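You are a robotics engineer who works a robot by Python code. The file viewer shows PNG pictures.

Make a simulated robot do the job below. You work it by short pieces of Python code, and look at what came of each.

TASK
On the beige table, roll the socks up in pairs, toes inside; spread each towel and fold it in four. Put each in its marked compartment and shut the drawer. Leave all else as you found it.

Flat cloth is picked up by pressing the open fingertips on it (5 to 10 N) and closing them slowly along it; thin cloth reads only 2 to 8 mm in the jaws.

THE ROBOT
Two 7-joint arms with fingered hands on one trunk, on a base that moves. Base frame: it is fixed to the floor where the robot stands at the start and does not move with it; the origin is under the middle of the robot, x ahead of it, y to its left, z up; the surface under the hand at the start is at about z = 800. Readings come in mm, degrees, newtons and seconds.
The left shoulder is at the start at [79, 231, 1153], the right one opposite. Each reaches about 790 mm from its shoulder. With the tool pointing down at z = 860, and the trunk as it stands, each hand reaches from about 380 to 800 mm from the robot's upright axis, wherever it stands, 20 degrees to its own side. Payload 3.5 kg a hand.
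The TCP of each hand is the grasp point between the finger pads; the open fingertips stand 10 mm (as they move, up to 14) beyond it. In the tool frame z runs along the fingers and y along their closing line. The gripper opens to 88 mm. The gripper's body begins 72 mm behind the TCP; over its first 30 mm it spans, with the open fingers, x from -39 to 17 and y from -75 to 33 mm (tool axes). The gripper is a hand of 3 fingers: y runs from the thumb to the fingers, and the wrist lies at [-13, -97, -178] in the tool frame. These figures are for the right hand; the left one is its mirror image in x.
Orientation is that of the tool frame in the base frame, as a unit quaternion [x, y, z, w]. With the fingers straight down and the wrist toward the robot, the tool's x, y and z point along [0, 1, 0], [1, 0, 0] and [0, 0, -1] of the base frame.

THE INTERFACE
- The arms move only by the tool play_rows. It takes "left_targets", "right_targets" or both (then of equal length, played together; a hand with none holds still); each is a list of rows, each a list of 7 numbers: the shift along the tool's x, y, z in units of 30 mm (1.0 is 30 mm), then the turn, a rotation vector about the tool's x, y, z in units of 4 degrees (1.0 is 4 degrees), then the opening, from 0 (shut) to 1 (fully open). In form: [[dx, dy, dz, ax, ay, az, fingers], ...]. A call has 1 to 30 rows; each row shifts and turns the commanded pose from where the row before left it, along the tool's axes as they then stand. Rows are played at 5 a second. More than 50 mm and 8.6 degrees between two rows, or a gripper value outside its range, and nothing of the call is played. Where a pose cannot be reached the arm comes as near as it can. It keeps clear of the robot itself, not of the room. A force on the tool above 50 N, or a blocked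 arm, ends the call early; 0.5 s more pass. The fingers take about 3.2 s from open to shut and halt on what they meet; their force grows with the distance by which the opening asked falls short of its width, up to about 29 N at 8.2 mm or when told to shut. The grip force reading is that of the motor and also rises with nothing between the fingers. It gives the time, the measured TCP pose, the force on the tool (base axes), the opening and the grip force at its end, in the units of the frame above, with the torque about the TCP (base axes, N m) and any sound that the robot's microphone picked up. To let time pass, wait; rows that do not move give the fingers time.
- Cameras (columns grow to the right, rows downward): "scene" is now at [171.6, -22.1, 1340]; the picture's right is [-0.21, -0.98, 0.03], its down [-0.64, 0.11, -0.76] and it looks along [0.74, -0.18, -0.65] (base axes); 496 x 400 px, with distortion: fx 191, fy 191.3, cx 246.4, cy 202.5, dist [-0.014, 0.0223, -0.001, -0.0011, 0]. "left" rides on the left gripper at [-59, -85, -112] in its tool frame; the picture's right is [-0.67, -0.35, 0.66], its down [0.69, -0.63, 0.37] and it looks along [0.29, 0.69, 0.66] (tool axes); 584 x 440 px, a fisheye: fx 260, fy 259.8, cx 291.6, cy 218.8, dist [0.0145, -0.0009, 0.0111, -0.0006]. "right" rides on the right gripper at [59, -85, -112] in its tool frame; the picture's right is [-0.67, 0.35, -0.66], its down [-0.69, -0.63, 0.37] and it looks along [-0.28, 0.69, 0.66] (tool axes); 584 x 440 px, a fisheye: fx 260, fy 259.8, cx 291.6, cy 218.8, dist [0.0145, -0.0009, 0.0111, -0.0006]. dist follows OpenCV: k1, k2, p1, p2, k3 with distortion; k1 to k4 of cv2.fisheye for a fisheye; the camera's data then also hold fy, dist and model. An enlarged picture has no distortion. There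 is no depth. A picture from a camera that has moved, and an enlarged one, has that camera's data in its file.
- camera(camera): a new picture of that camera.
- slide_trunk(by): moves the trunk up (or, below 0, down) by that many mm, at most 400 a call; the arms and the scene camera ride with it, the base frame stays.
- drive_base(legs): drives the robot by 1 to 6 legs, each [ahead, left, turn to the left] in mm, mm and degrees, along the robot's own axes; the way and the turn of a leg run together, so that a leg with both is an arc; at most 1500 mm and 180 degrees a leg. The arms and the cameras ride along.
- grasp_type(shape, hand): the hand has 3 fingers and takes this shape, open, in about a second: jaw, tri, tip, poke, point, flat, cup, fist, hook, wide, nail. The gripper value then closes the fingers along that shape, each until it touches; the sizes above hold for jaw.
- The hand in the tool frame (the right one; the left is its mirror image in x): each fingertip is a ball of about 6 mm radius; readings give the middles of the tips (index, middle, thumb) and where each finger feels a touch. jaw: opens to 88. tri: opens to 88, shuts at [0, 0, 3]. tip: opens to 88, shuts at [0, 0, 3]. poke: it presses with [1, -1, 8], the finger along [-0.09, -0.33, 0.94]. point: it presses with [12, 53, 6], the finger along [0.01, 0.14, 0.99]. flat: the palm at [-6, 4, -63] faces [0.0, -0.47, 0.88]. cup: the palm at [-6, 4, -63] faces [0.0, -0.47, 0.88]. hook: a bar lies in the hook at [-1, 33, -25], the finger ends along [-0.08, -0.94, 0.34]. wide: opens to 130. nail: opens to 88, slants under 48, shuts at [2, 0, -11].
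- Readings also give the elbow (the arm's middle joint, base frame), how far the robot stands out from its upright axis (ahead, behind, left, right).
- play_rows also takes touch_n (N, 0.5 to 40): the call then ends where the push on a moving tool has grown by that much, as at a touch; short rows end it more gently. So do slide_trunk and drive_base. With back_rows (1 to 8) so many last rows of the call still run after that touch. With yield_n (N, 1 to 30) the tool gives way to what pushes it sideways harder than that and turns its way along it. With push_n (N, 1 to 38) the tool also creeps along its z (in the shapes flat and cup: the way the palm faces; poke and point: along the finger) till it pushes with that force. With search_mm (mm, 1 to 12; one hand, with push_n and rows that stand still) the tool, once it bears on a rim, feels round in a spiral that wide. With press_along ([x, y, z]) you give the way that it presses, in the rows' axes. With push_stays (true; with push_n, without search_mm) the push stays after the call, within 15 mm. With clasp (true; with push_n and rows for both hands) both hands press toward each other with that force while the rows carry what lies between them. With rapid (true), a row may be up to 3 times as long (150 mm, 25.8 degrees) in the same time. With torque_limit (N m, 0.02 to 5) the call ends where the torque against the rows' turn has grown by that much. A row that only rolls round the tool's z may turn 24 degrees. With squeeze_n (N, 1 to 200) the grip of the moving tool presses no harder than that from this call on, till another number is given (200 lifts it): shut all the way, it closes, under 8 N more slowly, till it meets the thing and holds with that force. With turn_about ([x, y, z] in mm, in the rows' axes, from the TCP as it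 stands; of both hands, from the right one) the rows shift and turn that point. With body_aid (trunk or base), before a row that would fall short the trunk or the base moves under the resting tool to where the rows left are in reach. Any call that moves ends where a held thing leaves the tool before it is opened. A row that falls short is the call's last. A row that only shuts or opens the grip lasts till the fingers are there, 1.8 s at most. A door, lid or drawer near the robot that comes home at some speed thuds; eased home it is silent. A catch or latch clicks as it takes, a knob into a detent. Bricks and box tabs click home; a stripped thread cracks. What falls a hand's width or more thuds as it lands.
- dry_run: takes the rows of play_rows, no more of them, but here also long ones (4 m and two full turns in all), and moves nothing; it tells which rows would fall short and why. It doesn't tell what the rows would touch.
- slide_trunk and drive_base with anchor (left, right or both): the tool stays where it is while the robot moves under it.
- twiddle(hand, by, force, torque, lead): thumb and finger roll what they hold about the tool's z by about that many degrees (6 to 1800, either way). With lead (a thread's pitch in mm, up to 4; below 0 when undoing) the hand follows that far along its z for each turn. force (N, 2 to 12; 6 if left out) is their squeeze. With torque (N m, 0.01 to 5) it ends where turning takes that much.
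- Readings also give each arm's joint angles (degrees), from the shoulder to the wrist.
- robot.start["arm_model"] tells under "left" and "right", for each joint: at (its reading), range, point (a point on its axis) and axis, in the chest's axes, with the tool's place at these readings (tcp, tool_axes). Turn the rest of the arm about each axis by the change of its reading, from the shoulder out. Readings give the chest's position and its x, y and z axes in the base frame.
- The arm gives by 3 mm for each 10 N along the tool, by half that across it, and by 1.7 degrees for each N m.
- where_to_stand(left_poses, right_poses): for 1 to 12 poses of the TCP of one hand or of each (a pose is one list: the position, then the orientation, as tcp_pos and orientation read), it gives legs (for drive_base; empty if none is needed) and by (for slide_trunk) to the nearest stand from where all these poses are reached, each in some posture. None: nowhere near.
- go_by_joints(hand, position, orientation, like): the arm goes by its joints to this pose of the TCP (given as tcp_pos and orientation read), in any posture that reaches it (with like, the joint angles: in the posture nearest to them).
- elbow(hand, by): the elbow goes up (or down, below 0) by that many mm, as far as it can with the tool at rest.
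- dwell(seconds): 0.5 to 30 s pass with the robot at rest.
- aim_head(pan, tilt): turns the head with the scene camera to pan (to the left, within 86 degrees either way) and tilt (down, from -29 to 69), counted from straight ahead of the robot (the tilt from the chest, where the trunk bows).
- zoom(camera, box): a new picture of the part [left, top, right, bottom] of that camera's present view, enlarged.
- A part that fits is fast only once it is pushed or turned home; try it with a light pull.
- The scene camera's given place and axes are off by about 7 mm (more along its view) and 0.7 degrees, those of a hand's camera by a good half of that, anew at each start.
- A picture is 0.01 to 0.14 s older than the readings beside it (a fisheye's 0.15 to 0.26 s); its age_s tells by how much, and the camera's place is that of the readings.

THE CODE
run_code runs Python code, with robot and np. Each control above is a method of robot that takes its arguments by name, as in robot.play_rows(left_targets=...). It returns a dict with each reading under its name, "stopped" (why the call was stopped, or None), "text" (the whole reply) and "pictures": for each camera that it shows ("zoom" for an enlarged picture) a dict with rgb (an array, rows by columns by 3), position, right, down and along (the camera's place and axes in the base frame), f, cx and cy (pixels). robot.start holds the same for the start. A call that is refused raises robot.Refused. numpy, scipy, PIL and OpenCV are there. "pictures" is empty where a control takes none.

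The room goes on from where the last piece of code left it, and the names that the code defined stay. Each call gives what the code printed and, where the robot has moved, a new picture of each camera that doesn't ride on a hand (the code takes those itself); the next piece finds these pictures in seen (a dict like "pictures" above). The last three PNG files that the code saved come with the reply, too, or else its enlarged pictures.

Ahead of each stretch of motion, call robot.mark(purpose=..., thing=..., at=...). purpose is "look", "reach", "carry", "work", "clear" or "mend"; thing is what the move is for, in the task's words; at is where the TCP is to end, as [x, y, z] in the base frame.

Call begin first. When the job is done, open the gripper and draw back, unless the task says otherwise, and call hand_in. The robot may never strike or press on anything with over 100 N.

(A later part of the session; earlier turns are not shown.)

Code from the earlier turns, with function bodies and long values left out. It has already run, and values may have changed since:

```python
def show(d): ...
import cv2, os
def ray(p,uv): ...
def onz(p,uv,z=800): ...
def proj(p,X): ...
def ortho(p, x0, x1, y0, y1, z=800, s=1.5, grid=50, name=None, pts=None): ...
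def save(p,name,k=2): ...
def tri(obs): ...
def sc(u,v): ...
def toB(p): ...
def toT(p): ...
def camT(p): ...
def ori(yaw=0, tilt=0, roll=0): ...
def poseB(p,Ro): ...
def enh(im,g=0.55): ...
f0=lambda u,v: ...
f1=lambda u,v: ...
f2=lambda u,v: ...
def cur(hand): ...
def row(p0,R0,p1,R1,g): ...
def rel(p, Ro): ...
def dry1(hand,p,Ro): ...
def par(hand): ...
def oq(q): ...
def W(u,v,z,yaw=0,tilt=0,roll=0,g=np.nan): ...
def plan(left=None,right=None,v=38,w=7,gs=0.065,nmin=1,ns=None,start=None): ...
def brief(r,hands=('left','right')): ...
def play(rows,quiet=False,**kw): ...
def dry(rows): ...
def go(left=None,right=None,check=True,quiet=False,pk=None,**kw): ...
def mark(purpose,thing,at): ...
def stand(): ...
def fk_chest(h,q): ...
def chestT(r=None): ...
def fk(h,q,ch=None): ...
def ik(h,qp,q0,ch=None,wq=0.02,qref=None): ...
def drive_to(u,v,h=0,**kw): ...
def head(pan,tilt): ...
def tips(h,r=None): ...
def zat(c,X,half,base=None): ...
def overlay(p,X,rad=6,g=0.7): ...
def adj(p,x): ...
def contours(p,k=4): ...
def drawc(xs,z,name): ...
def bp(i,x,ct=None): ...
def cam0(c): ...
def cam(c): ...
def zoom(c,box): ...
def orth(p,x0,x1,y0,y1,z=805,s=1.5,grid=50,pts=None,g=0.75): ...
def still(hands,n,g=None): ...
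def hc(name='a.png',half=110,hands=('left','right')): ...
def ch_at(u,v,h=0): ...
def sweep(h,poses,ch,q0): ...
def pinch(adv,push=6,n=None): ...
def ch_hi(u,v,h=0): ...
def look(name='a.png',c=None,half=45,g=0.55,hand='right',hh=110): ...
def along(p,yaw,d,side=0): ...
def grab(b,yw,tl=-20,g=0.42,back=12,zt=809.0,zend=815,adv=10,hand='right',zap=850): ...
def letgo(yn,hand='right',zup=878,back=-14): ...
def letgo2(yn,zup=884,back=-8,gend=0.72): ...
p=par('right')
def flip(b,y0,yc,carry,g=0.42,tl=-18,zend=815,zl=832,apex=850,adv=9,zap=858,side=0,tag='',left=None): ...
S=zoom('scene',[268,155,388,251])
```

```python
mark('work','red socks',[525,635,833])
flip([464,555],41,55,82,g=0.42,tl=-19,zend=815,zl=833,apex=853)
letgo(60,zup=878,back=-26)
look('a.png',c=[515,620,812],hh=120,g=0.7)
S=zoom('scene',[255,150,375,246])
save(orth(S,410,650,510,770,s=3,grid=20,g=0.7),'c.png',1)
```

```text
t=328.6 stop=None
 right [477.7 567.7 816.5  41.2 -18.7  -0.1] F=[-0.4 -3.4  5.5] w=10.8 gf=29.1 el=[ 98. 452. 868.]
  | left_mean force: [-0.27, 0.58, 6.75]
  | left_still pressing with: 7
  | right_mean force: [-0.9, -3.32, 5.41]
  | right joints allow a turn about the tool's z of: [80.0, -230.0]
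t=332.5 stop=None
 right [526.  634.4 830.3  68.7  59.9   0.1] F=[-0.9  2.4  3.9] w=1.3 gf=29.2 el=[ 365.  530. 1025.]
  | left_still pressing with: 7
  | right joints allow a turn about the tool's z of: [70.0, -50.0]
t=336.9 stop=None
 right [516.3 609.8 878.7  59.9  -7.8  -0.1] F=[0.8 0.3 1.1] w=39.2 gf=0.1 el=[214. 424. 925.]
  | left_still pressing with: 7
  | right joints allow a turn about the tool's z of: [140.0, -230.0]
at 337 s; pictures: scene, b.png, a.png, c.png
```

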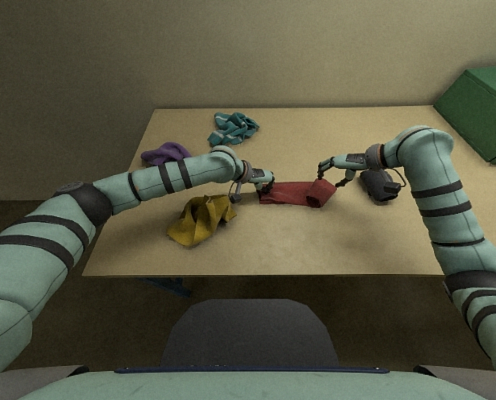

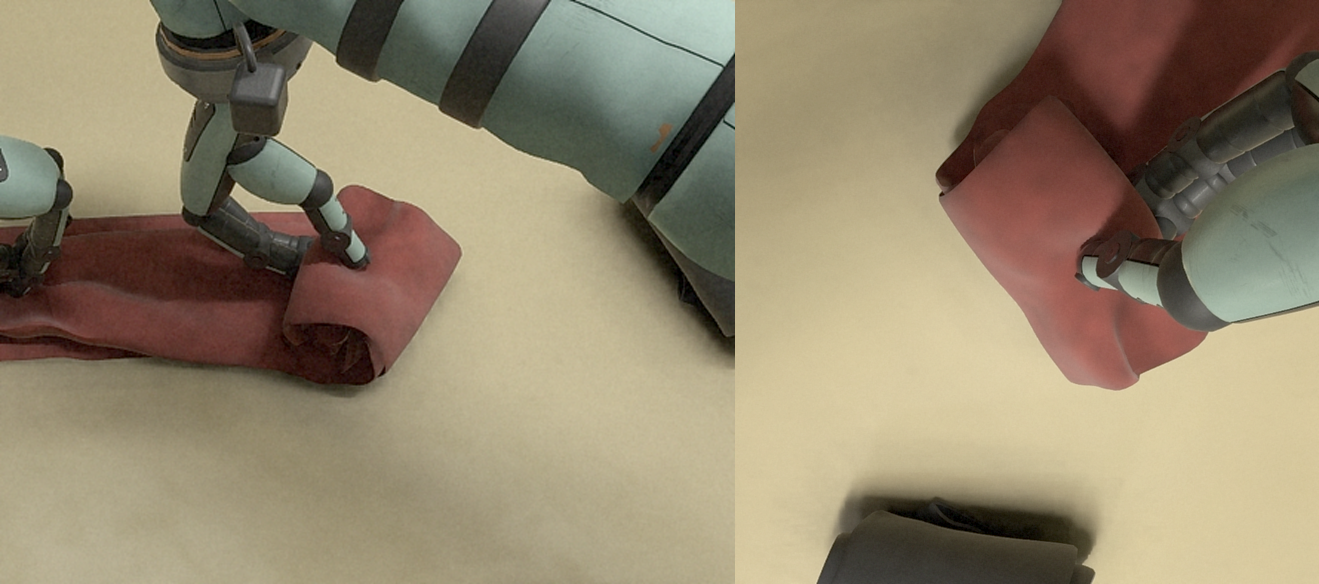

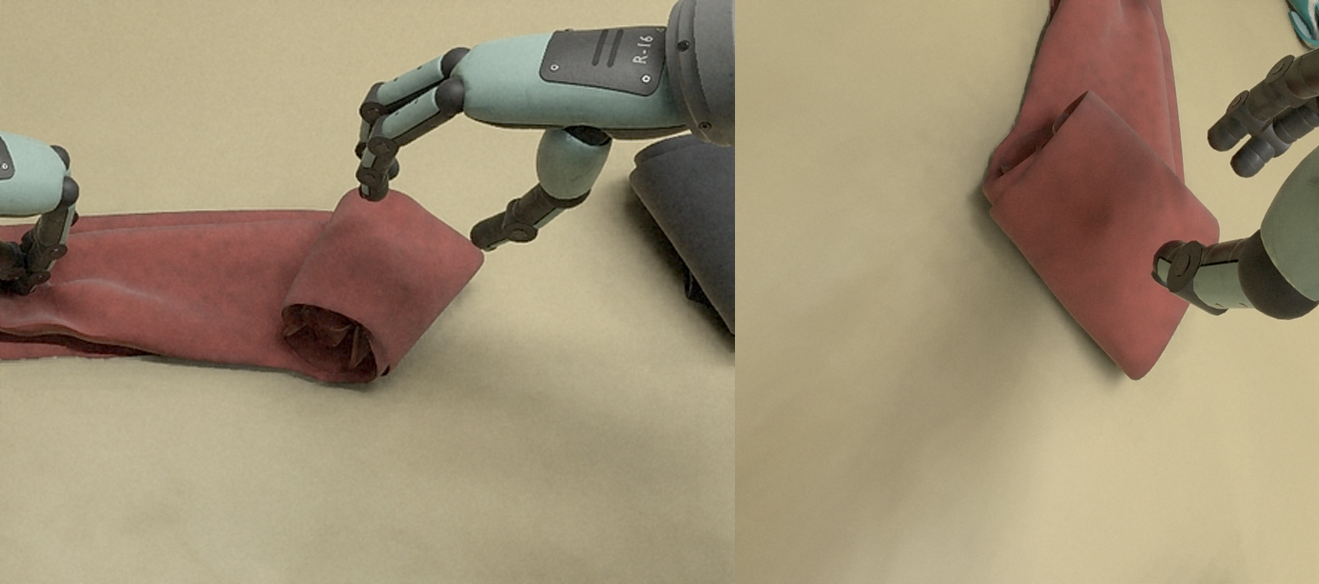

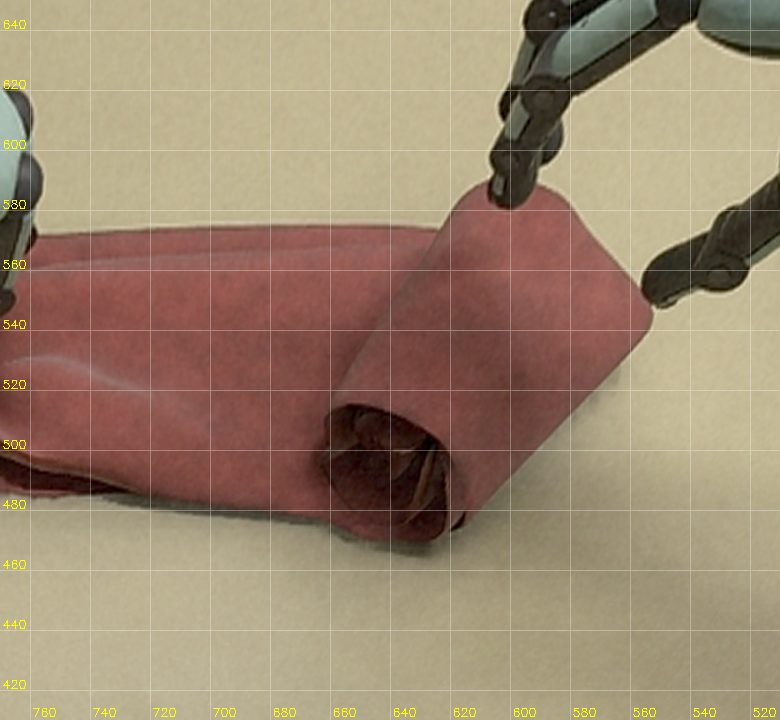

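```python
mark('work','red socks',[536,690,836])
r=grab([509,583],51,tl=-21,g=0.44,back=12,zend=816,adv=9,zap=860)
look('a.png',c=[522,605,815],hh=120,g=0.7)
if r['right_grasp_force']>20:
    go(left=[W(522,815,860,-68,-10),W(500,930,935,-45,-5,g=0.3),W(480,1050,960,-25,0,g=0.4)],right=[W(525,607,838,54,2),W(532,643,858,69,34),W(536,690,836,86,61)],v=20,w=6)
    look('b.png',c=[530,670,818],hh=120,g=0.7)
    letgo(78,zup=884,back=-28)
    S=zoom('scene',[240,150,360,246])
    save(orth(S,430,650,550,850,s=3,grid=20,g=0.7),'c.png',1)
```

```text
t=341.6 stop=None
 right [520.8 598.7 817.6  51.3 -21.2   0. ] F=[ 0.7 -1.9  4.6] w=7.0 gf=29.4 el=[157. 468. 868.]
  | left_mean force: [-0.15, 1.02, 7.07]
  | left_still pressing with: 7
  | right_mean force: [0.42, -2.15, 4.76]
  | right joints allow a turn about the tool's z of: [90.0, -220.0]
t=346.3 stop=None
 left [ 479.2 1049.6  958.   -24.7    0.2   -0. ] F=[-0.2  1.4  1.2] w=33.0 gf=0.1 el=[ 248. 1348. 1150.]
 right [537.4 691.5 834.4  86.1  61.1   0.3] F=[-0.6  2.7  2.5] w=2.2 gf=29.3 el=[ 374.  575. 1022.]
  | left joints allow a turn about the tool's z of: [110.0, -70.0]
  | right joints allow a turn about the tool's z of: [140.0, -50.0]
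t=350.2 stop=None
 right [534.8 662.2 884.3  77.7  -8.   -0.2] F=[ 1.  -1.5  1.6] w=39.4 gf=0.0 el=[267. 460. 935.]
  | right joints allow a turn about the tool's z of: [150.0, -90.0]
at 350 s; pictures: scene, a.png, b.png, c.png
```

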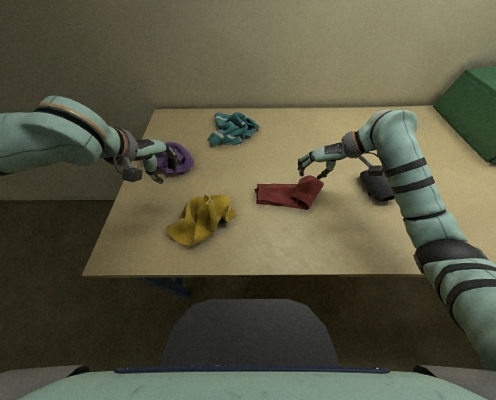

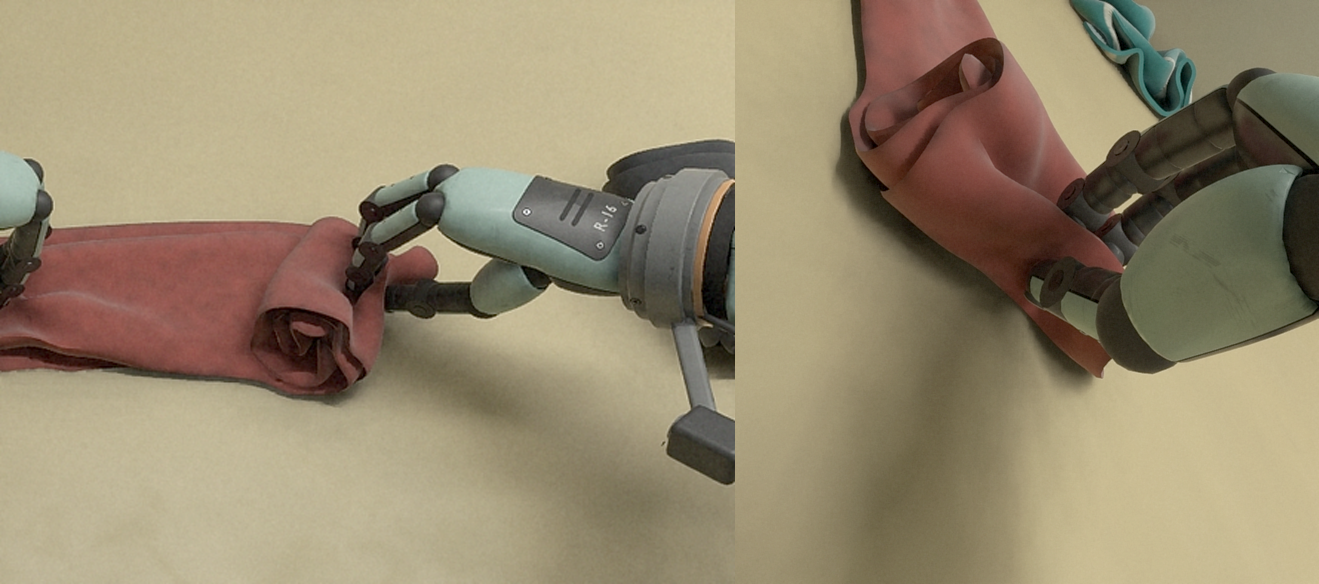

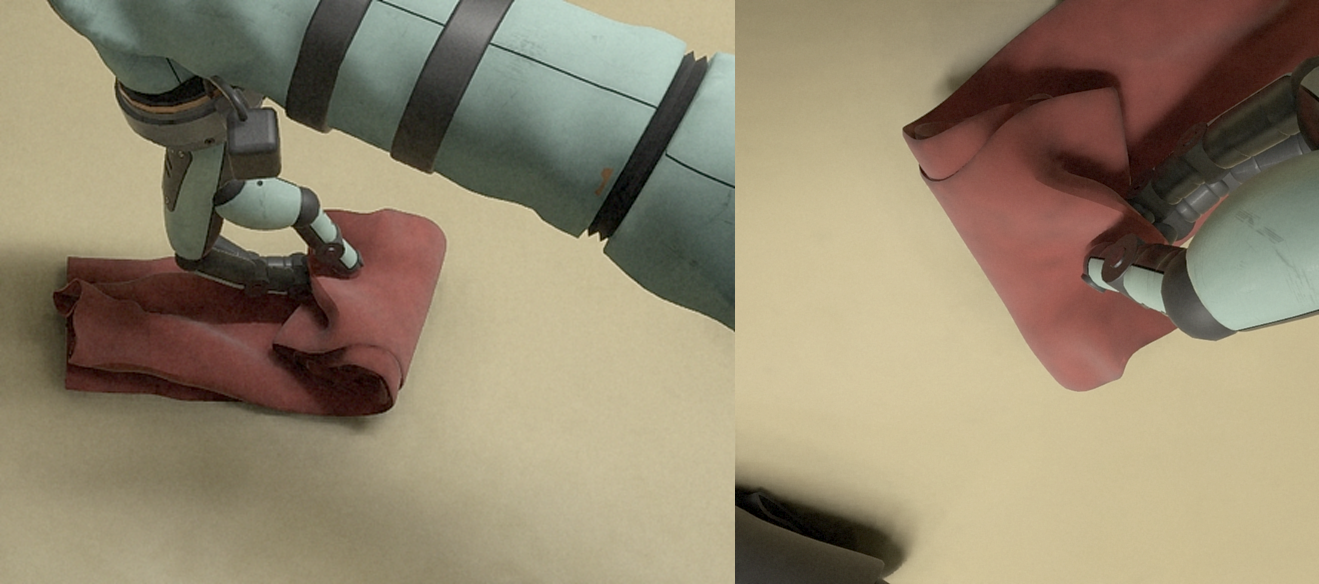

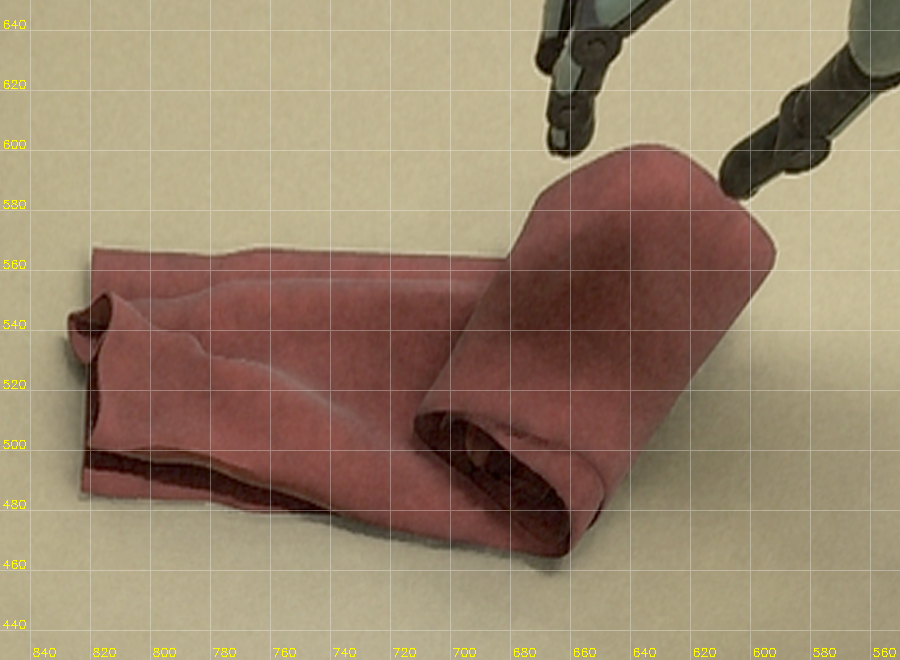

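```python
mark('work','red socks',[545,750,838])
r=grab([517,624],58,tl=-16,g=0.58,back=12,zend=815.5,adv=14,zap=862)
look('a.png',c=[535,655,815],hh=120,g=0.7)
if r['right_grasp_force']>20:
    p0=par('right')
    go(right=[W(*along(p0,72,7),838,61,4),W(*along(p0,78,46),862,73,36),W(*along(p0,82,94),838,86,64)],v=9,w=6.5)
    look('b.png',c=[540,725,818],hh=120,g=0.7)
```

```text
t=355.5 stop=None
 right [533.  650.7 818.   58.2 -16.2   0.2] F=[-0.  -2.8  7.4] w=11.0 gf=29.2 el=[197. 488. 873.]
  | left_mean force: [0.93, 1.35, 1.02]
  | right_mean force: [-0.37, -2.78, 7.45]
  | right joints allow a turn about the tool's z of: [90.0, -220.0]
t=359.2 stop=None
 right [548.4 745.  834.4  85.8  64.3   0. ] F=[-0.4  2.3  1.8] w=7.9 gf=29.1 el=[ 377.  646. 1027.]
  | right joints allow a turn about the tool's z of: [130.0, -20.0]
at 359 s; pictures: scene, a.png, b.png
```

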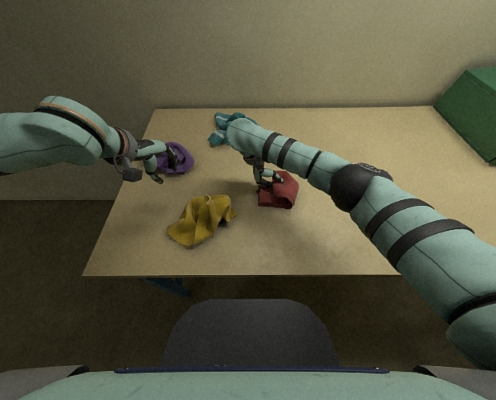

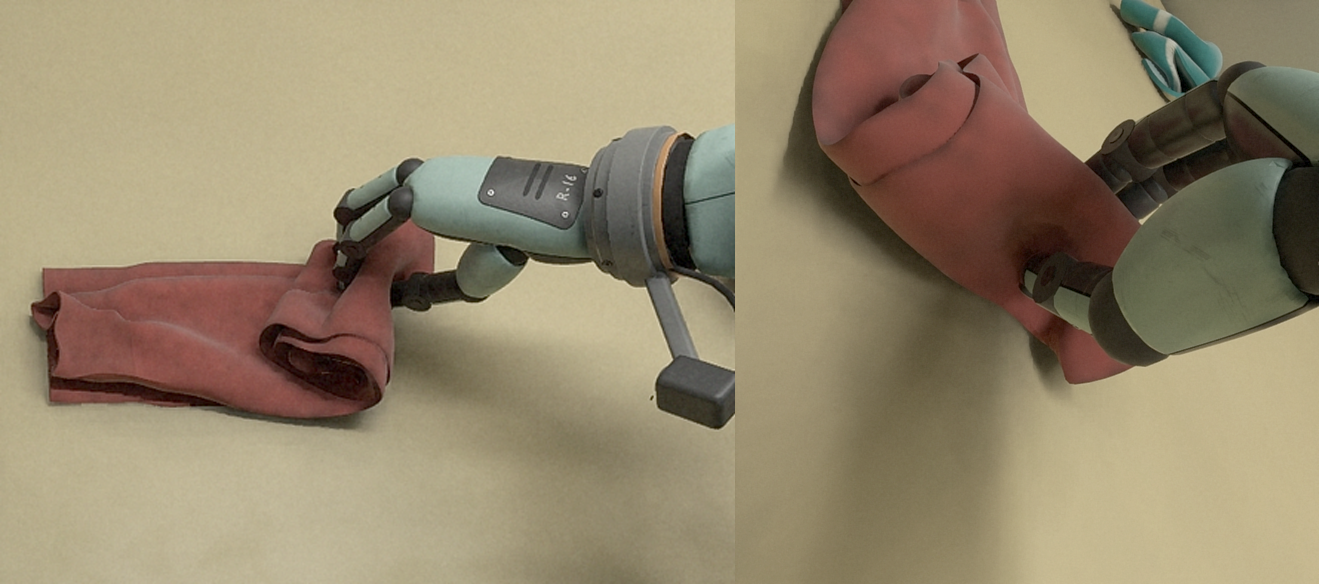

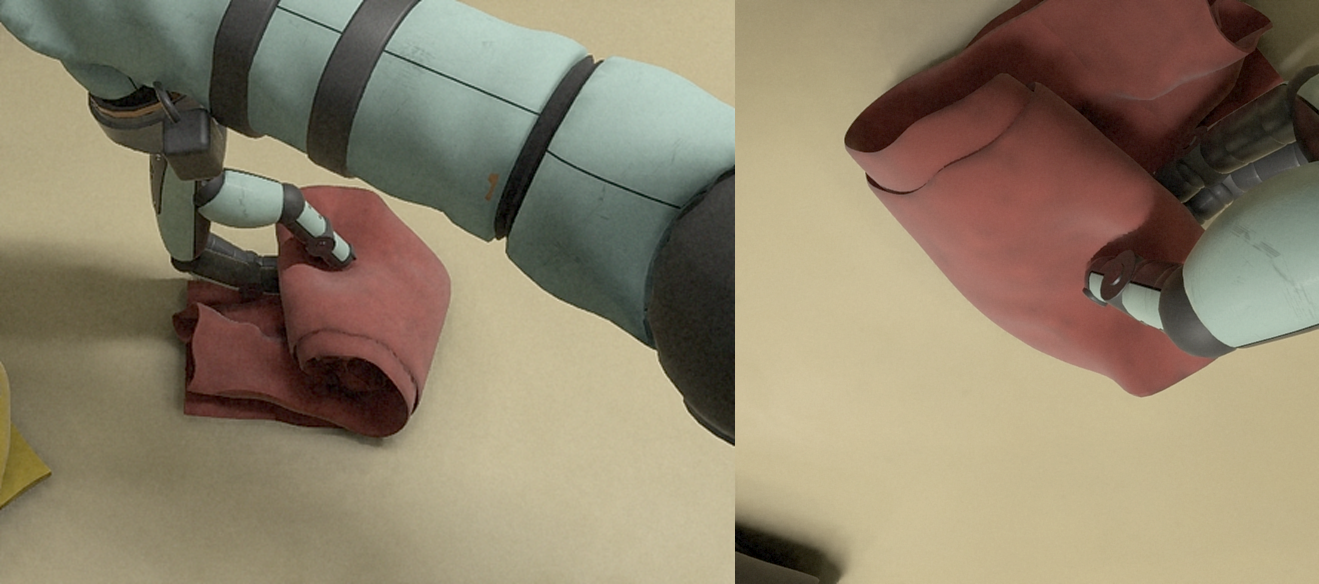

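```python
go(right=[W(540,738,833,88,66)],v=5)
letgo2(78,zup=888,back=-28,gend=0.55)
look('a.png',c=[535,725,812],hh=120,g=0.7)
S=zoom('scene',[225,150,345,246])
save(orth(S,430,650,590,890,s=3,grid=20,g=0.7),'c.png',1)
```

```text
t=361.1 stop=None
 right [539.1 737.3 833.8  88.2  66.   -0.1] F=[-0.5  3.7  1.1] w=7.9 gf=28.5 el=[ 377.  632. 1024.]
  | right joints allow a turn about the tool's z of: [130.0, -30.0]
t=366.0 stop=None
 right [537.5 710.  887.5  77.7  -8.   -0.1] F=[-0.3 -0.8  0.3] w=47.3 gf=0.0 el=[282. 485. 931.]
  | right joints allow a turn about the tool's z of: [140.0, -100.0]
at 366 s; pictures: scene, a.png, c.png
```

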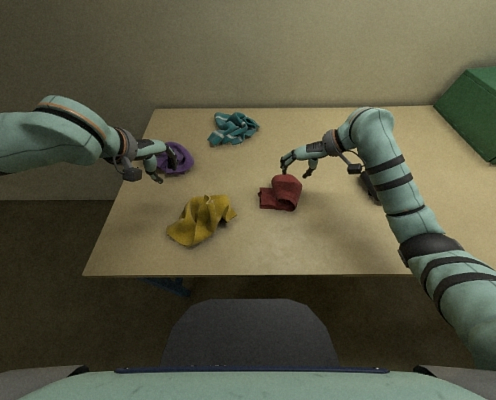

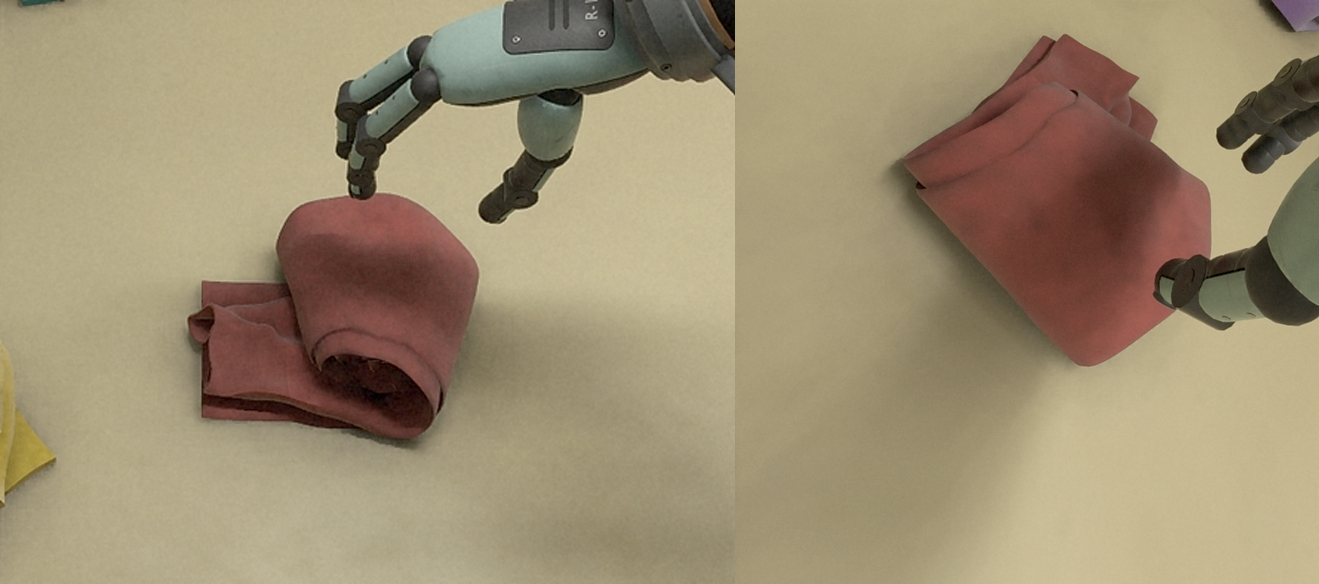

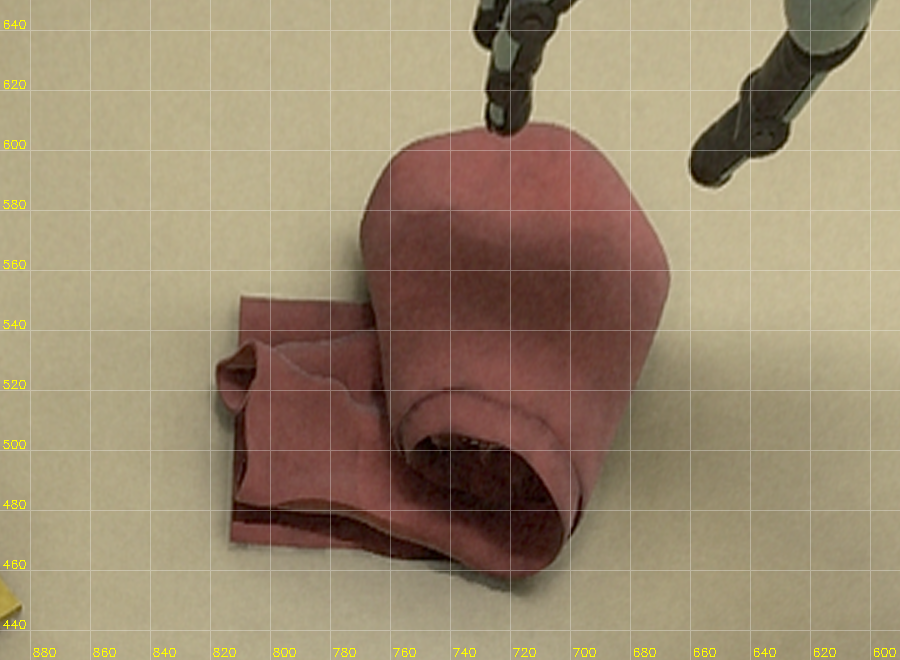

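```python
mark('work','red socks',[540,772,836])
r=grab([522,680],79,tl=-12,g=0.94,back=11,zend=817,adv=23,zap=866)
look('a.png',c=[535,735,820],hh=120,g=0.7)
if r['right_grasp_force']>20:
    p0=par('right')
    go(right=[W(*along(p0,86,4),826,80,10),W(*along(p0,90,17),838,82,40),W(*along(p0,92,38),837,85,68)],v=9,w=6.5)
    look('b.png',c=[530,775,820],hh=120,g=0.7)
```

```text
t=373.4 stop=None
 right [533.2 737.1 818.1  79.1 -11.8   0.3] F=[ 0.6 -1.9  2.1] w=12.1 gf=28.7 el=[257. 518. 895.]
  | left_mean force: [0.75, 1.42, 1.28]
  | right_mean force: [0.57, -1.92, 2.15]
  | right joints allow a turn about the tool's z of: [110.0, -210.0]
t=377.6 stop=None
 right [532.1 776.2 835.8  84.9  67.8  -0.2] F=[0.1 2.4 1.2] w=8.6 gf=28.9 el=[ 377.  678. 1040.]
  | right joints allow a turn about the tool's z of: [110.0, -20.0]
at 378 s; pictures: scene, a.png, b.png
```

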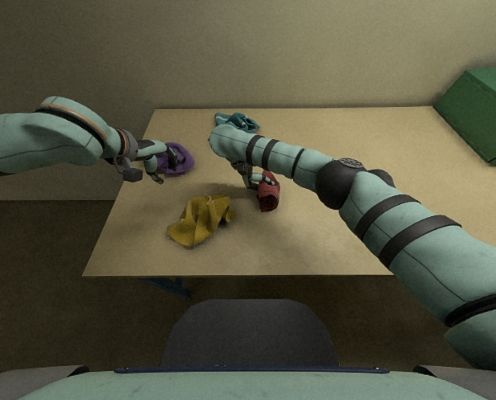

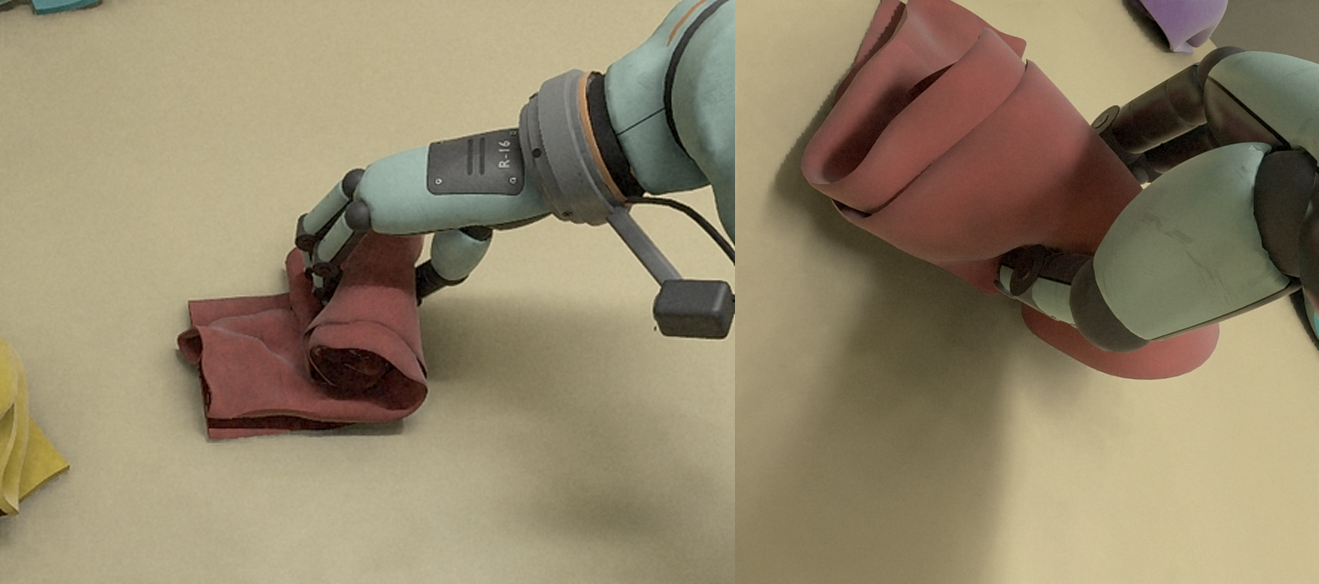

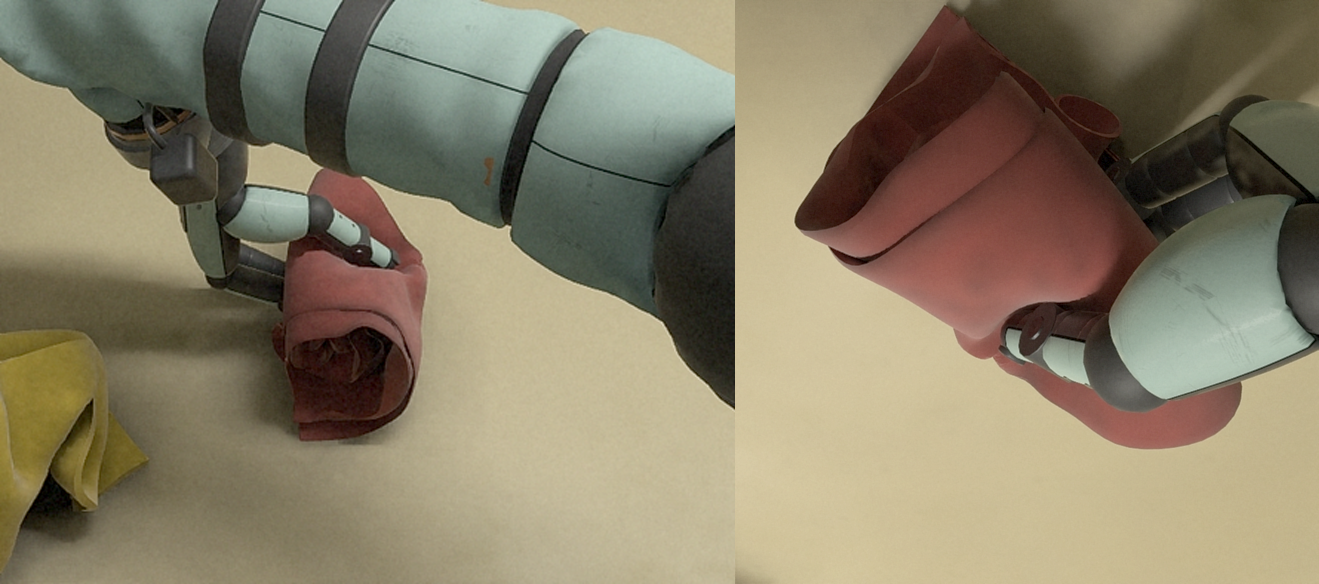

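```python
mark('carry','red socks',[522,585,835])
go(right=[W(520,778,836,86,68),W(522,585,835,88,68)],v=[6,20])
look('a.png',c=[520,590,820],hh=120,g=0.7)
p=par('right');y=p[3]
mark('clear','red socks',[480,700,930])
go(right=[W(*along(p,y,2),843,y,64,g=0.38),W(*along(p,y,28),848,y,60,g=0.45),W(*along(p,y,62),874,y,48,g=0.5),W(470,680,930,50,0,g=0.5)],v=12,w=6.5)
z1=zat('scene',[520,595,820],25); z2=zat('right',[520,595,820],90)
save(np.hstack([cv2.resize(enh(z1['rgb'],.55),(735,584)),enh(z2['rgb'],.6)]),'b.png',1)
S=cam('scene')
save(orth(S,300,1030,330,1300,s=1.2,g=0.75),'c.png',1)
```

```text
t=380.8 stop=None
 right [521.7 583.3 834.6  87.9  67.7   0. ] F=[-1.1  2.   1.7] w=6.8 gf=29.4 el=[ 360.  491. 1054.]
  | right joints allow a turn about the tool's z of: [130.0, -60.0]
t=386.1 stop=None
 right [470.7 680.  930.8  50.1   0.2  -0.3] F=[ 0.5 -0.2  1.1] w=43.1 gf=0.1 el=[ 253.  377. 1027.]
  | right joints allow a turn about the tool's z of: [80.0, -100.0]
at 386 s; pictures: scene, a.png, b.png, c.png
```

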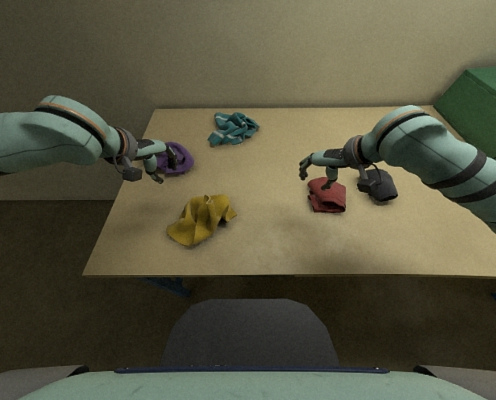

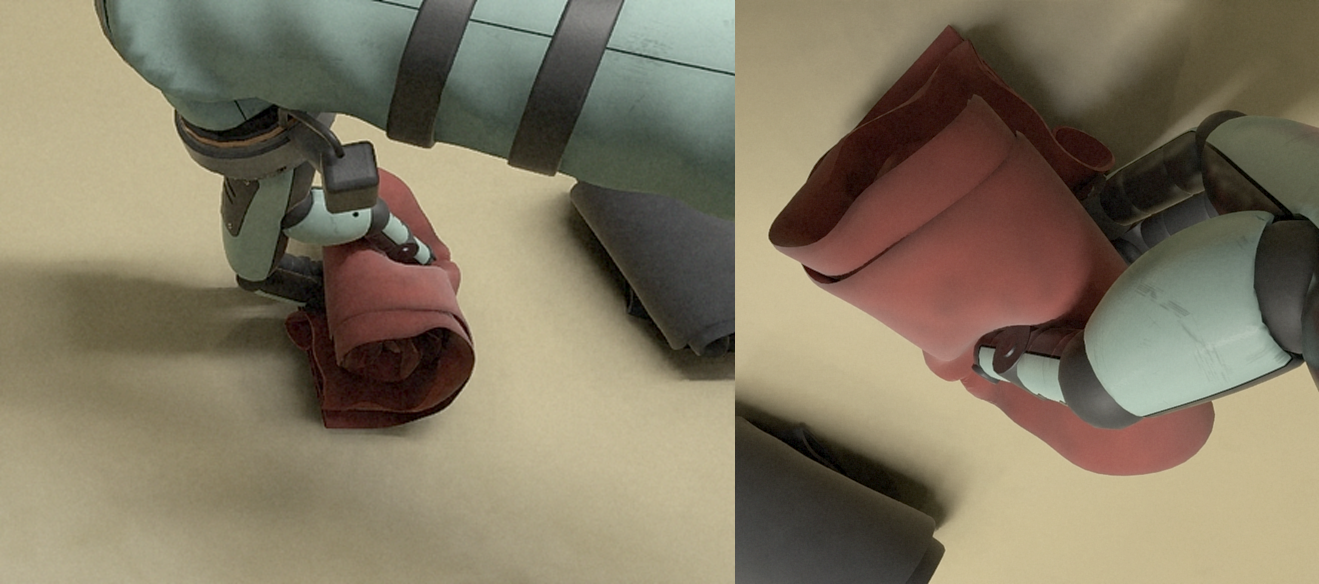

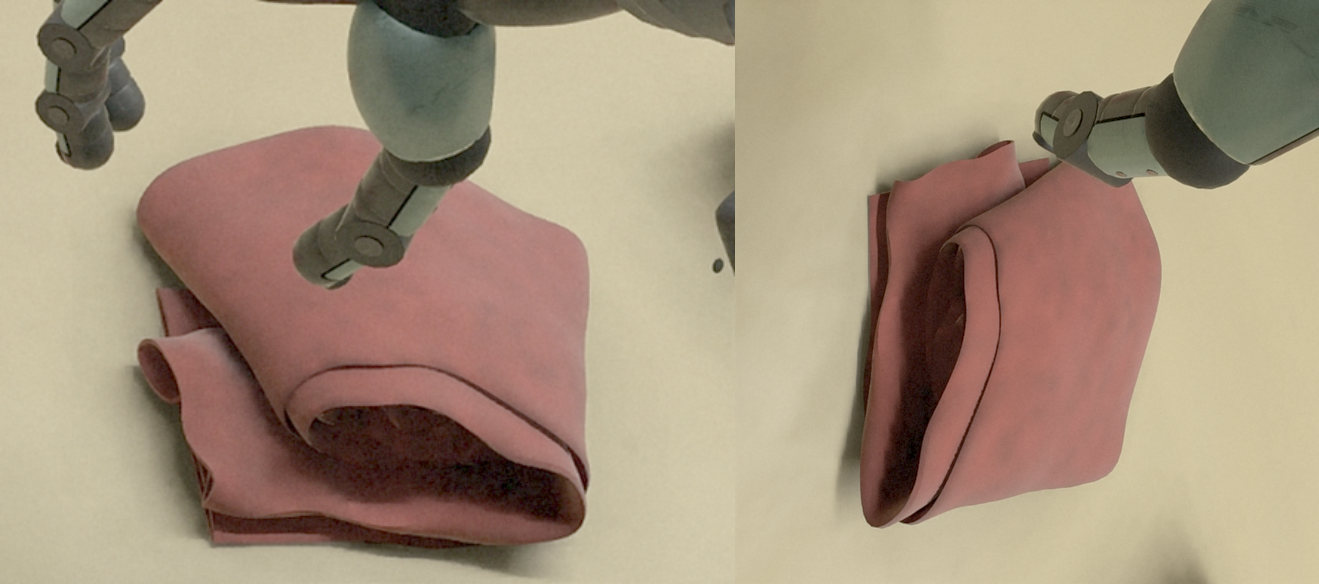

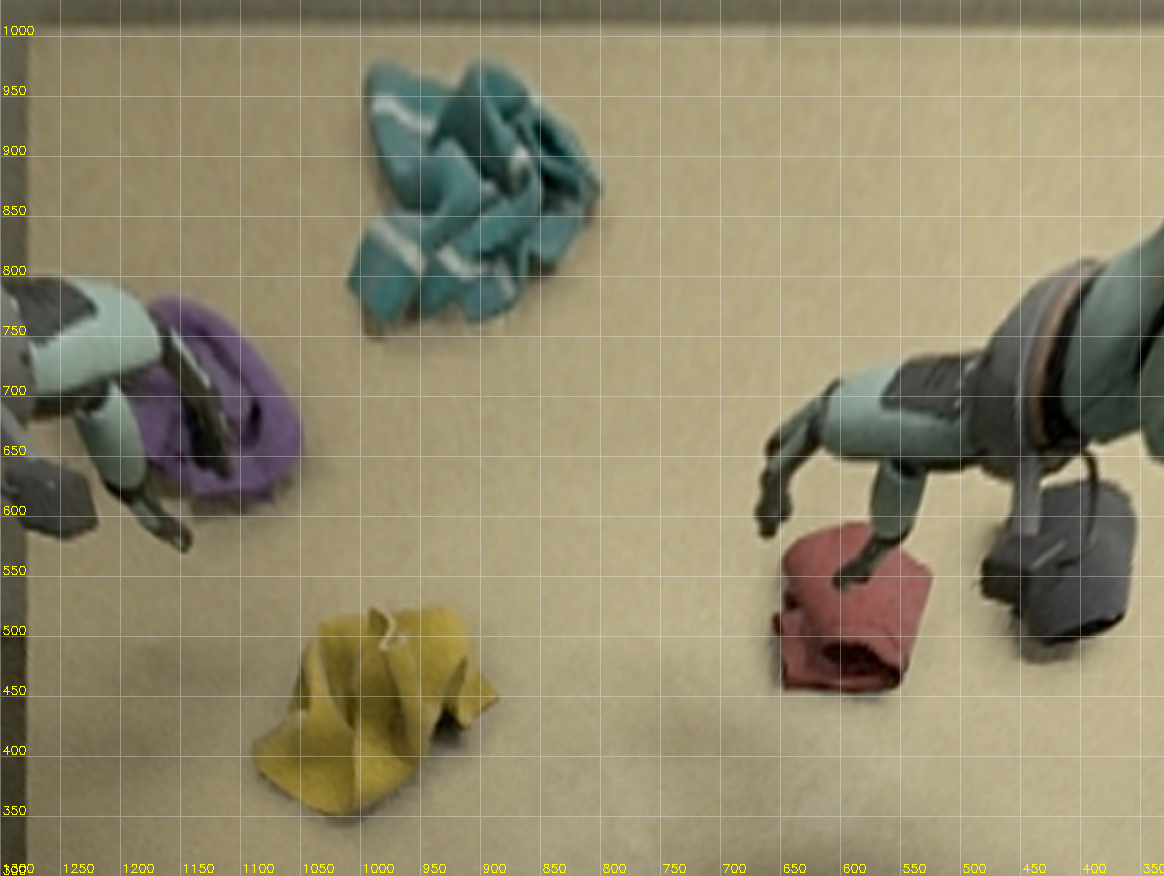

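```python
S=zoom('scene',[280,150,400,246])
a=orth(S,430,650,470,700,s=2.6,grid=20,g=0.7);b=orth(cam('right'),430,650,470,700,s=2.6,grid=20,g=0.7)
save(np.hstack([a,b]),'c.png',1)
```

```text
at 386 s; pictures: c.png
```

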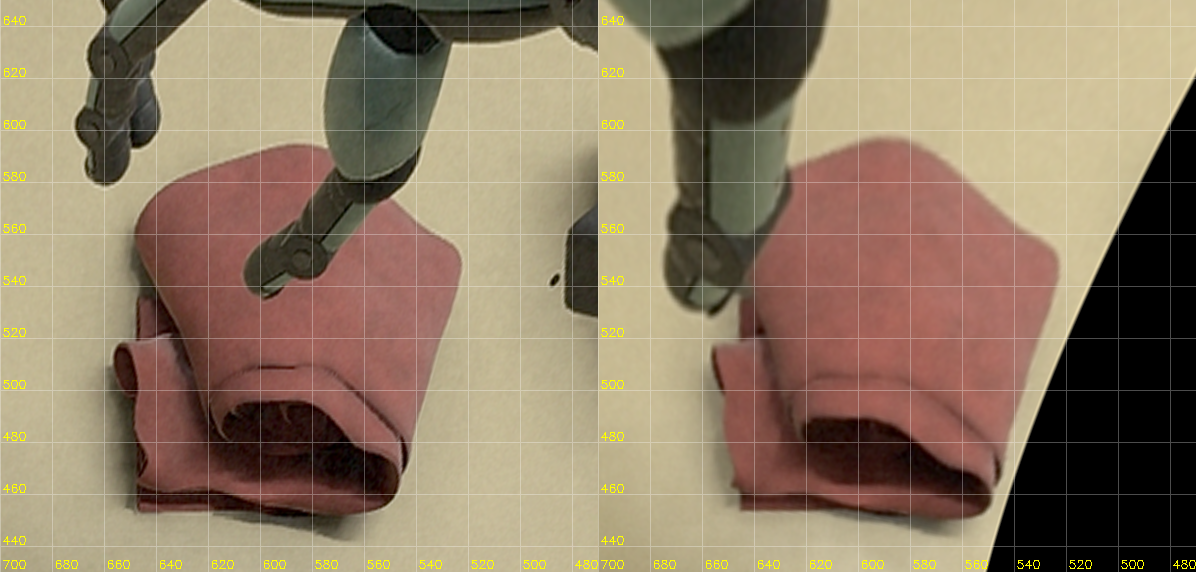

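```python
mark('mend','red socks',[575,850,812])
go(left=[W(485,760,900,-60,-8,g=0.05),W(486,642,850,-80,-10,g=0),W(487,635,816,-80,-10,g=0)],right=[W(455,600,940,55,0,g=0.3),W(450,540,930,60,5,g=0.1),W(450,530,925,62,5,g=0.0)],v=[36,30,12])
r=play(still(['left'],6),push_n=5,quiet=True)
pl_=par('left');print(pl_)
look('a.png',c=[500,620,812],hh=120,g=0.7,hand='left')
go(left=[W(505,720,pl_[2]-1,-88,-10),W(575,850,pl_[2]-1,-105,-10)],right=[W(480,620,910,64,6),W(530,740,880,68,10)],v=16)
r=play(still(['left'],3),push_n=7,push_stays=True,quiet=True)
S=zoom('scene',[200,130,340,242])
save(orth(S,430,700,620,960,s=2.6,grid=20,g=0.7),'c.png',1)
```

```text
t=389.8 stop=None
 left [486.  633.6 817.  -80.   -9.9   0.1] F=[-0.8  2.1  5.4] w=0.0 gf=29.0 el=[ 366. 1026. 1010.]
 right [449.4 530.2 924.4  61.9   4.7   0.3] F=[-0.7  0.2  1.7] w=0.0 gf=2.9 el=[ 167.  325. 1065.]
  | left joints allow a turn about the tool's z of: [40.0, -90.0]
  | right joints allow a turn about the tool's z of: [110.0, -70.0]
[486.2 633.5 817.3 -80.   -9.9   0.1   0. ]
t=397.0 stop=None
 left [ 575.7  851.4  815.2 -104.9  -10.4   -0. ] F=[0.  0.6 1.5] w=0.0 gf=3.3 el=[ 372. 1118. 1013.]
 right [529.6 740.  879.   68.   10.4   0.1] F=[-1.  -0.2  2.4] w=0.0 gf=2.9 el=[ 329.  466. 1011.]
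  | left joints allow a turn about the tool's z of: [20.0, -170.0]
  | right joints allow a turn about the tool's z of: [110.0, -90.0]
at 398 s; pictures: scene, a.png, c.png
```

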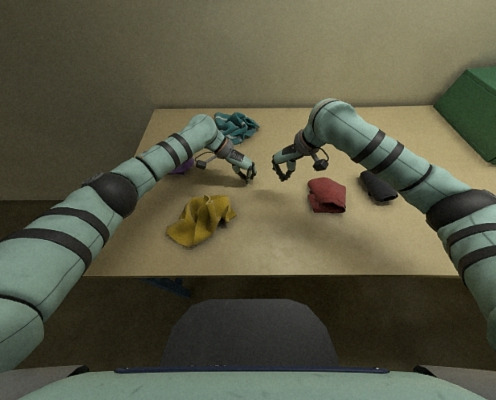

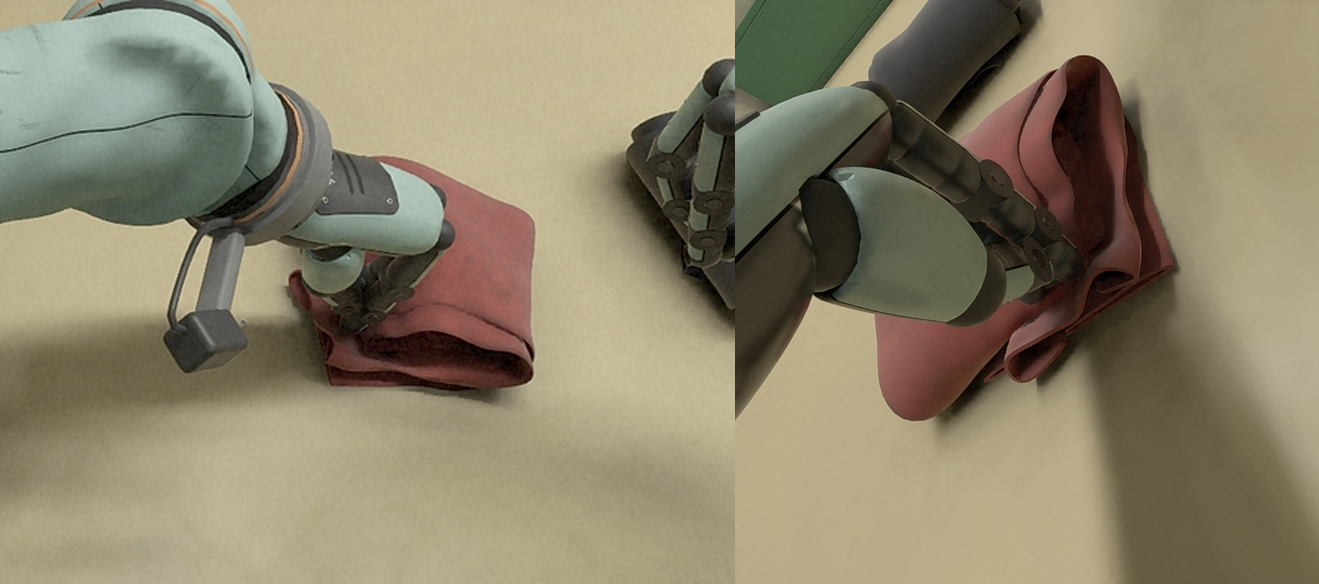

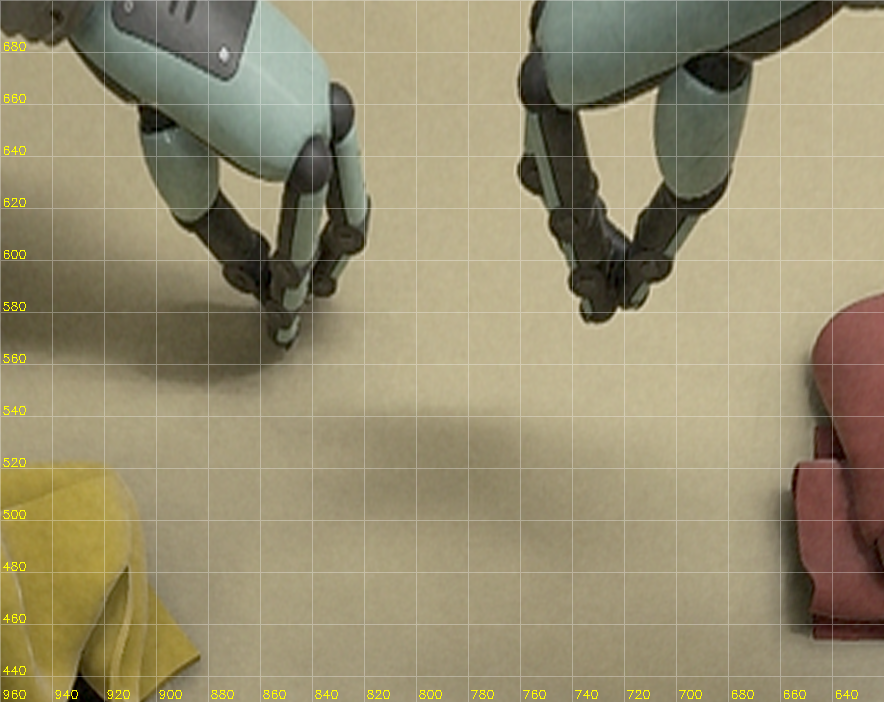

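```python
mark('mend','red socks',[480,648,812])
go(left=[W(520,740,860,-95,-8,g=0.2),W(480,652,845,-90,-8,g=0.3),W(480,650,815,-90,-8,g=0.3)],right=[W(490,640,915,65,8),W(460,540,930,62,5),W(458,535,930,62,5)],v=[22,22,10])
r=play(still(['left'],4),push_n=5,quiet=True)
r=pinch({'left':8},push=5,n=9)
look('a.png',c=[490,635,812],hh=120,g=0.7,hand='left')
```

```text
t=401.1 stop=None
 left [478.  650.  815.8 -90.5  -7.9   0.3] F=[-0.1  2.1  8.8] w=26.4 gf=0.1 el=[ 368. 1031. 1010.]
 right [458.2 535.1 930.4  62.3   5.2   0.1] F=[0.9 0.3 0.9] w=0.0 gf=3.0 el=[ 180.  329. 1064.]
  | left joints allow a turn about the tool's z of: [40.0, -110.0]
  | right joints allow a turn about the tool's z of: [110.0, -60.0]
t=407.4 stop=stopped in row 9 (left hand): the held thing left the tool; the commanded pose is now the measured one
 left [479.  642.1 814.4 -90.5  -7.7   0.2] F=[-0.8  2.7  3.2] w=0.0 gf=0.0 el=[ 366. 1021. 1011.]
  | left joints allow a turn about the tool's z of: [30.0, -100.0]
  | stopped in row 9 (left hand): the held thing left the tool; the commanded pose is now the measured one
at 407 s; pictures: scene, a.png
```

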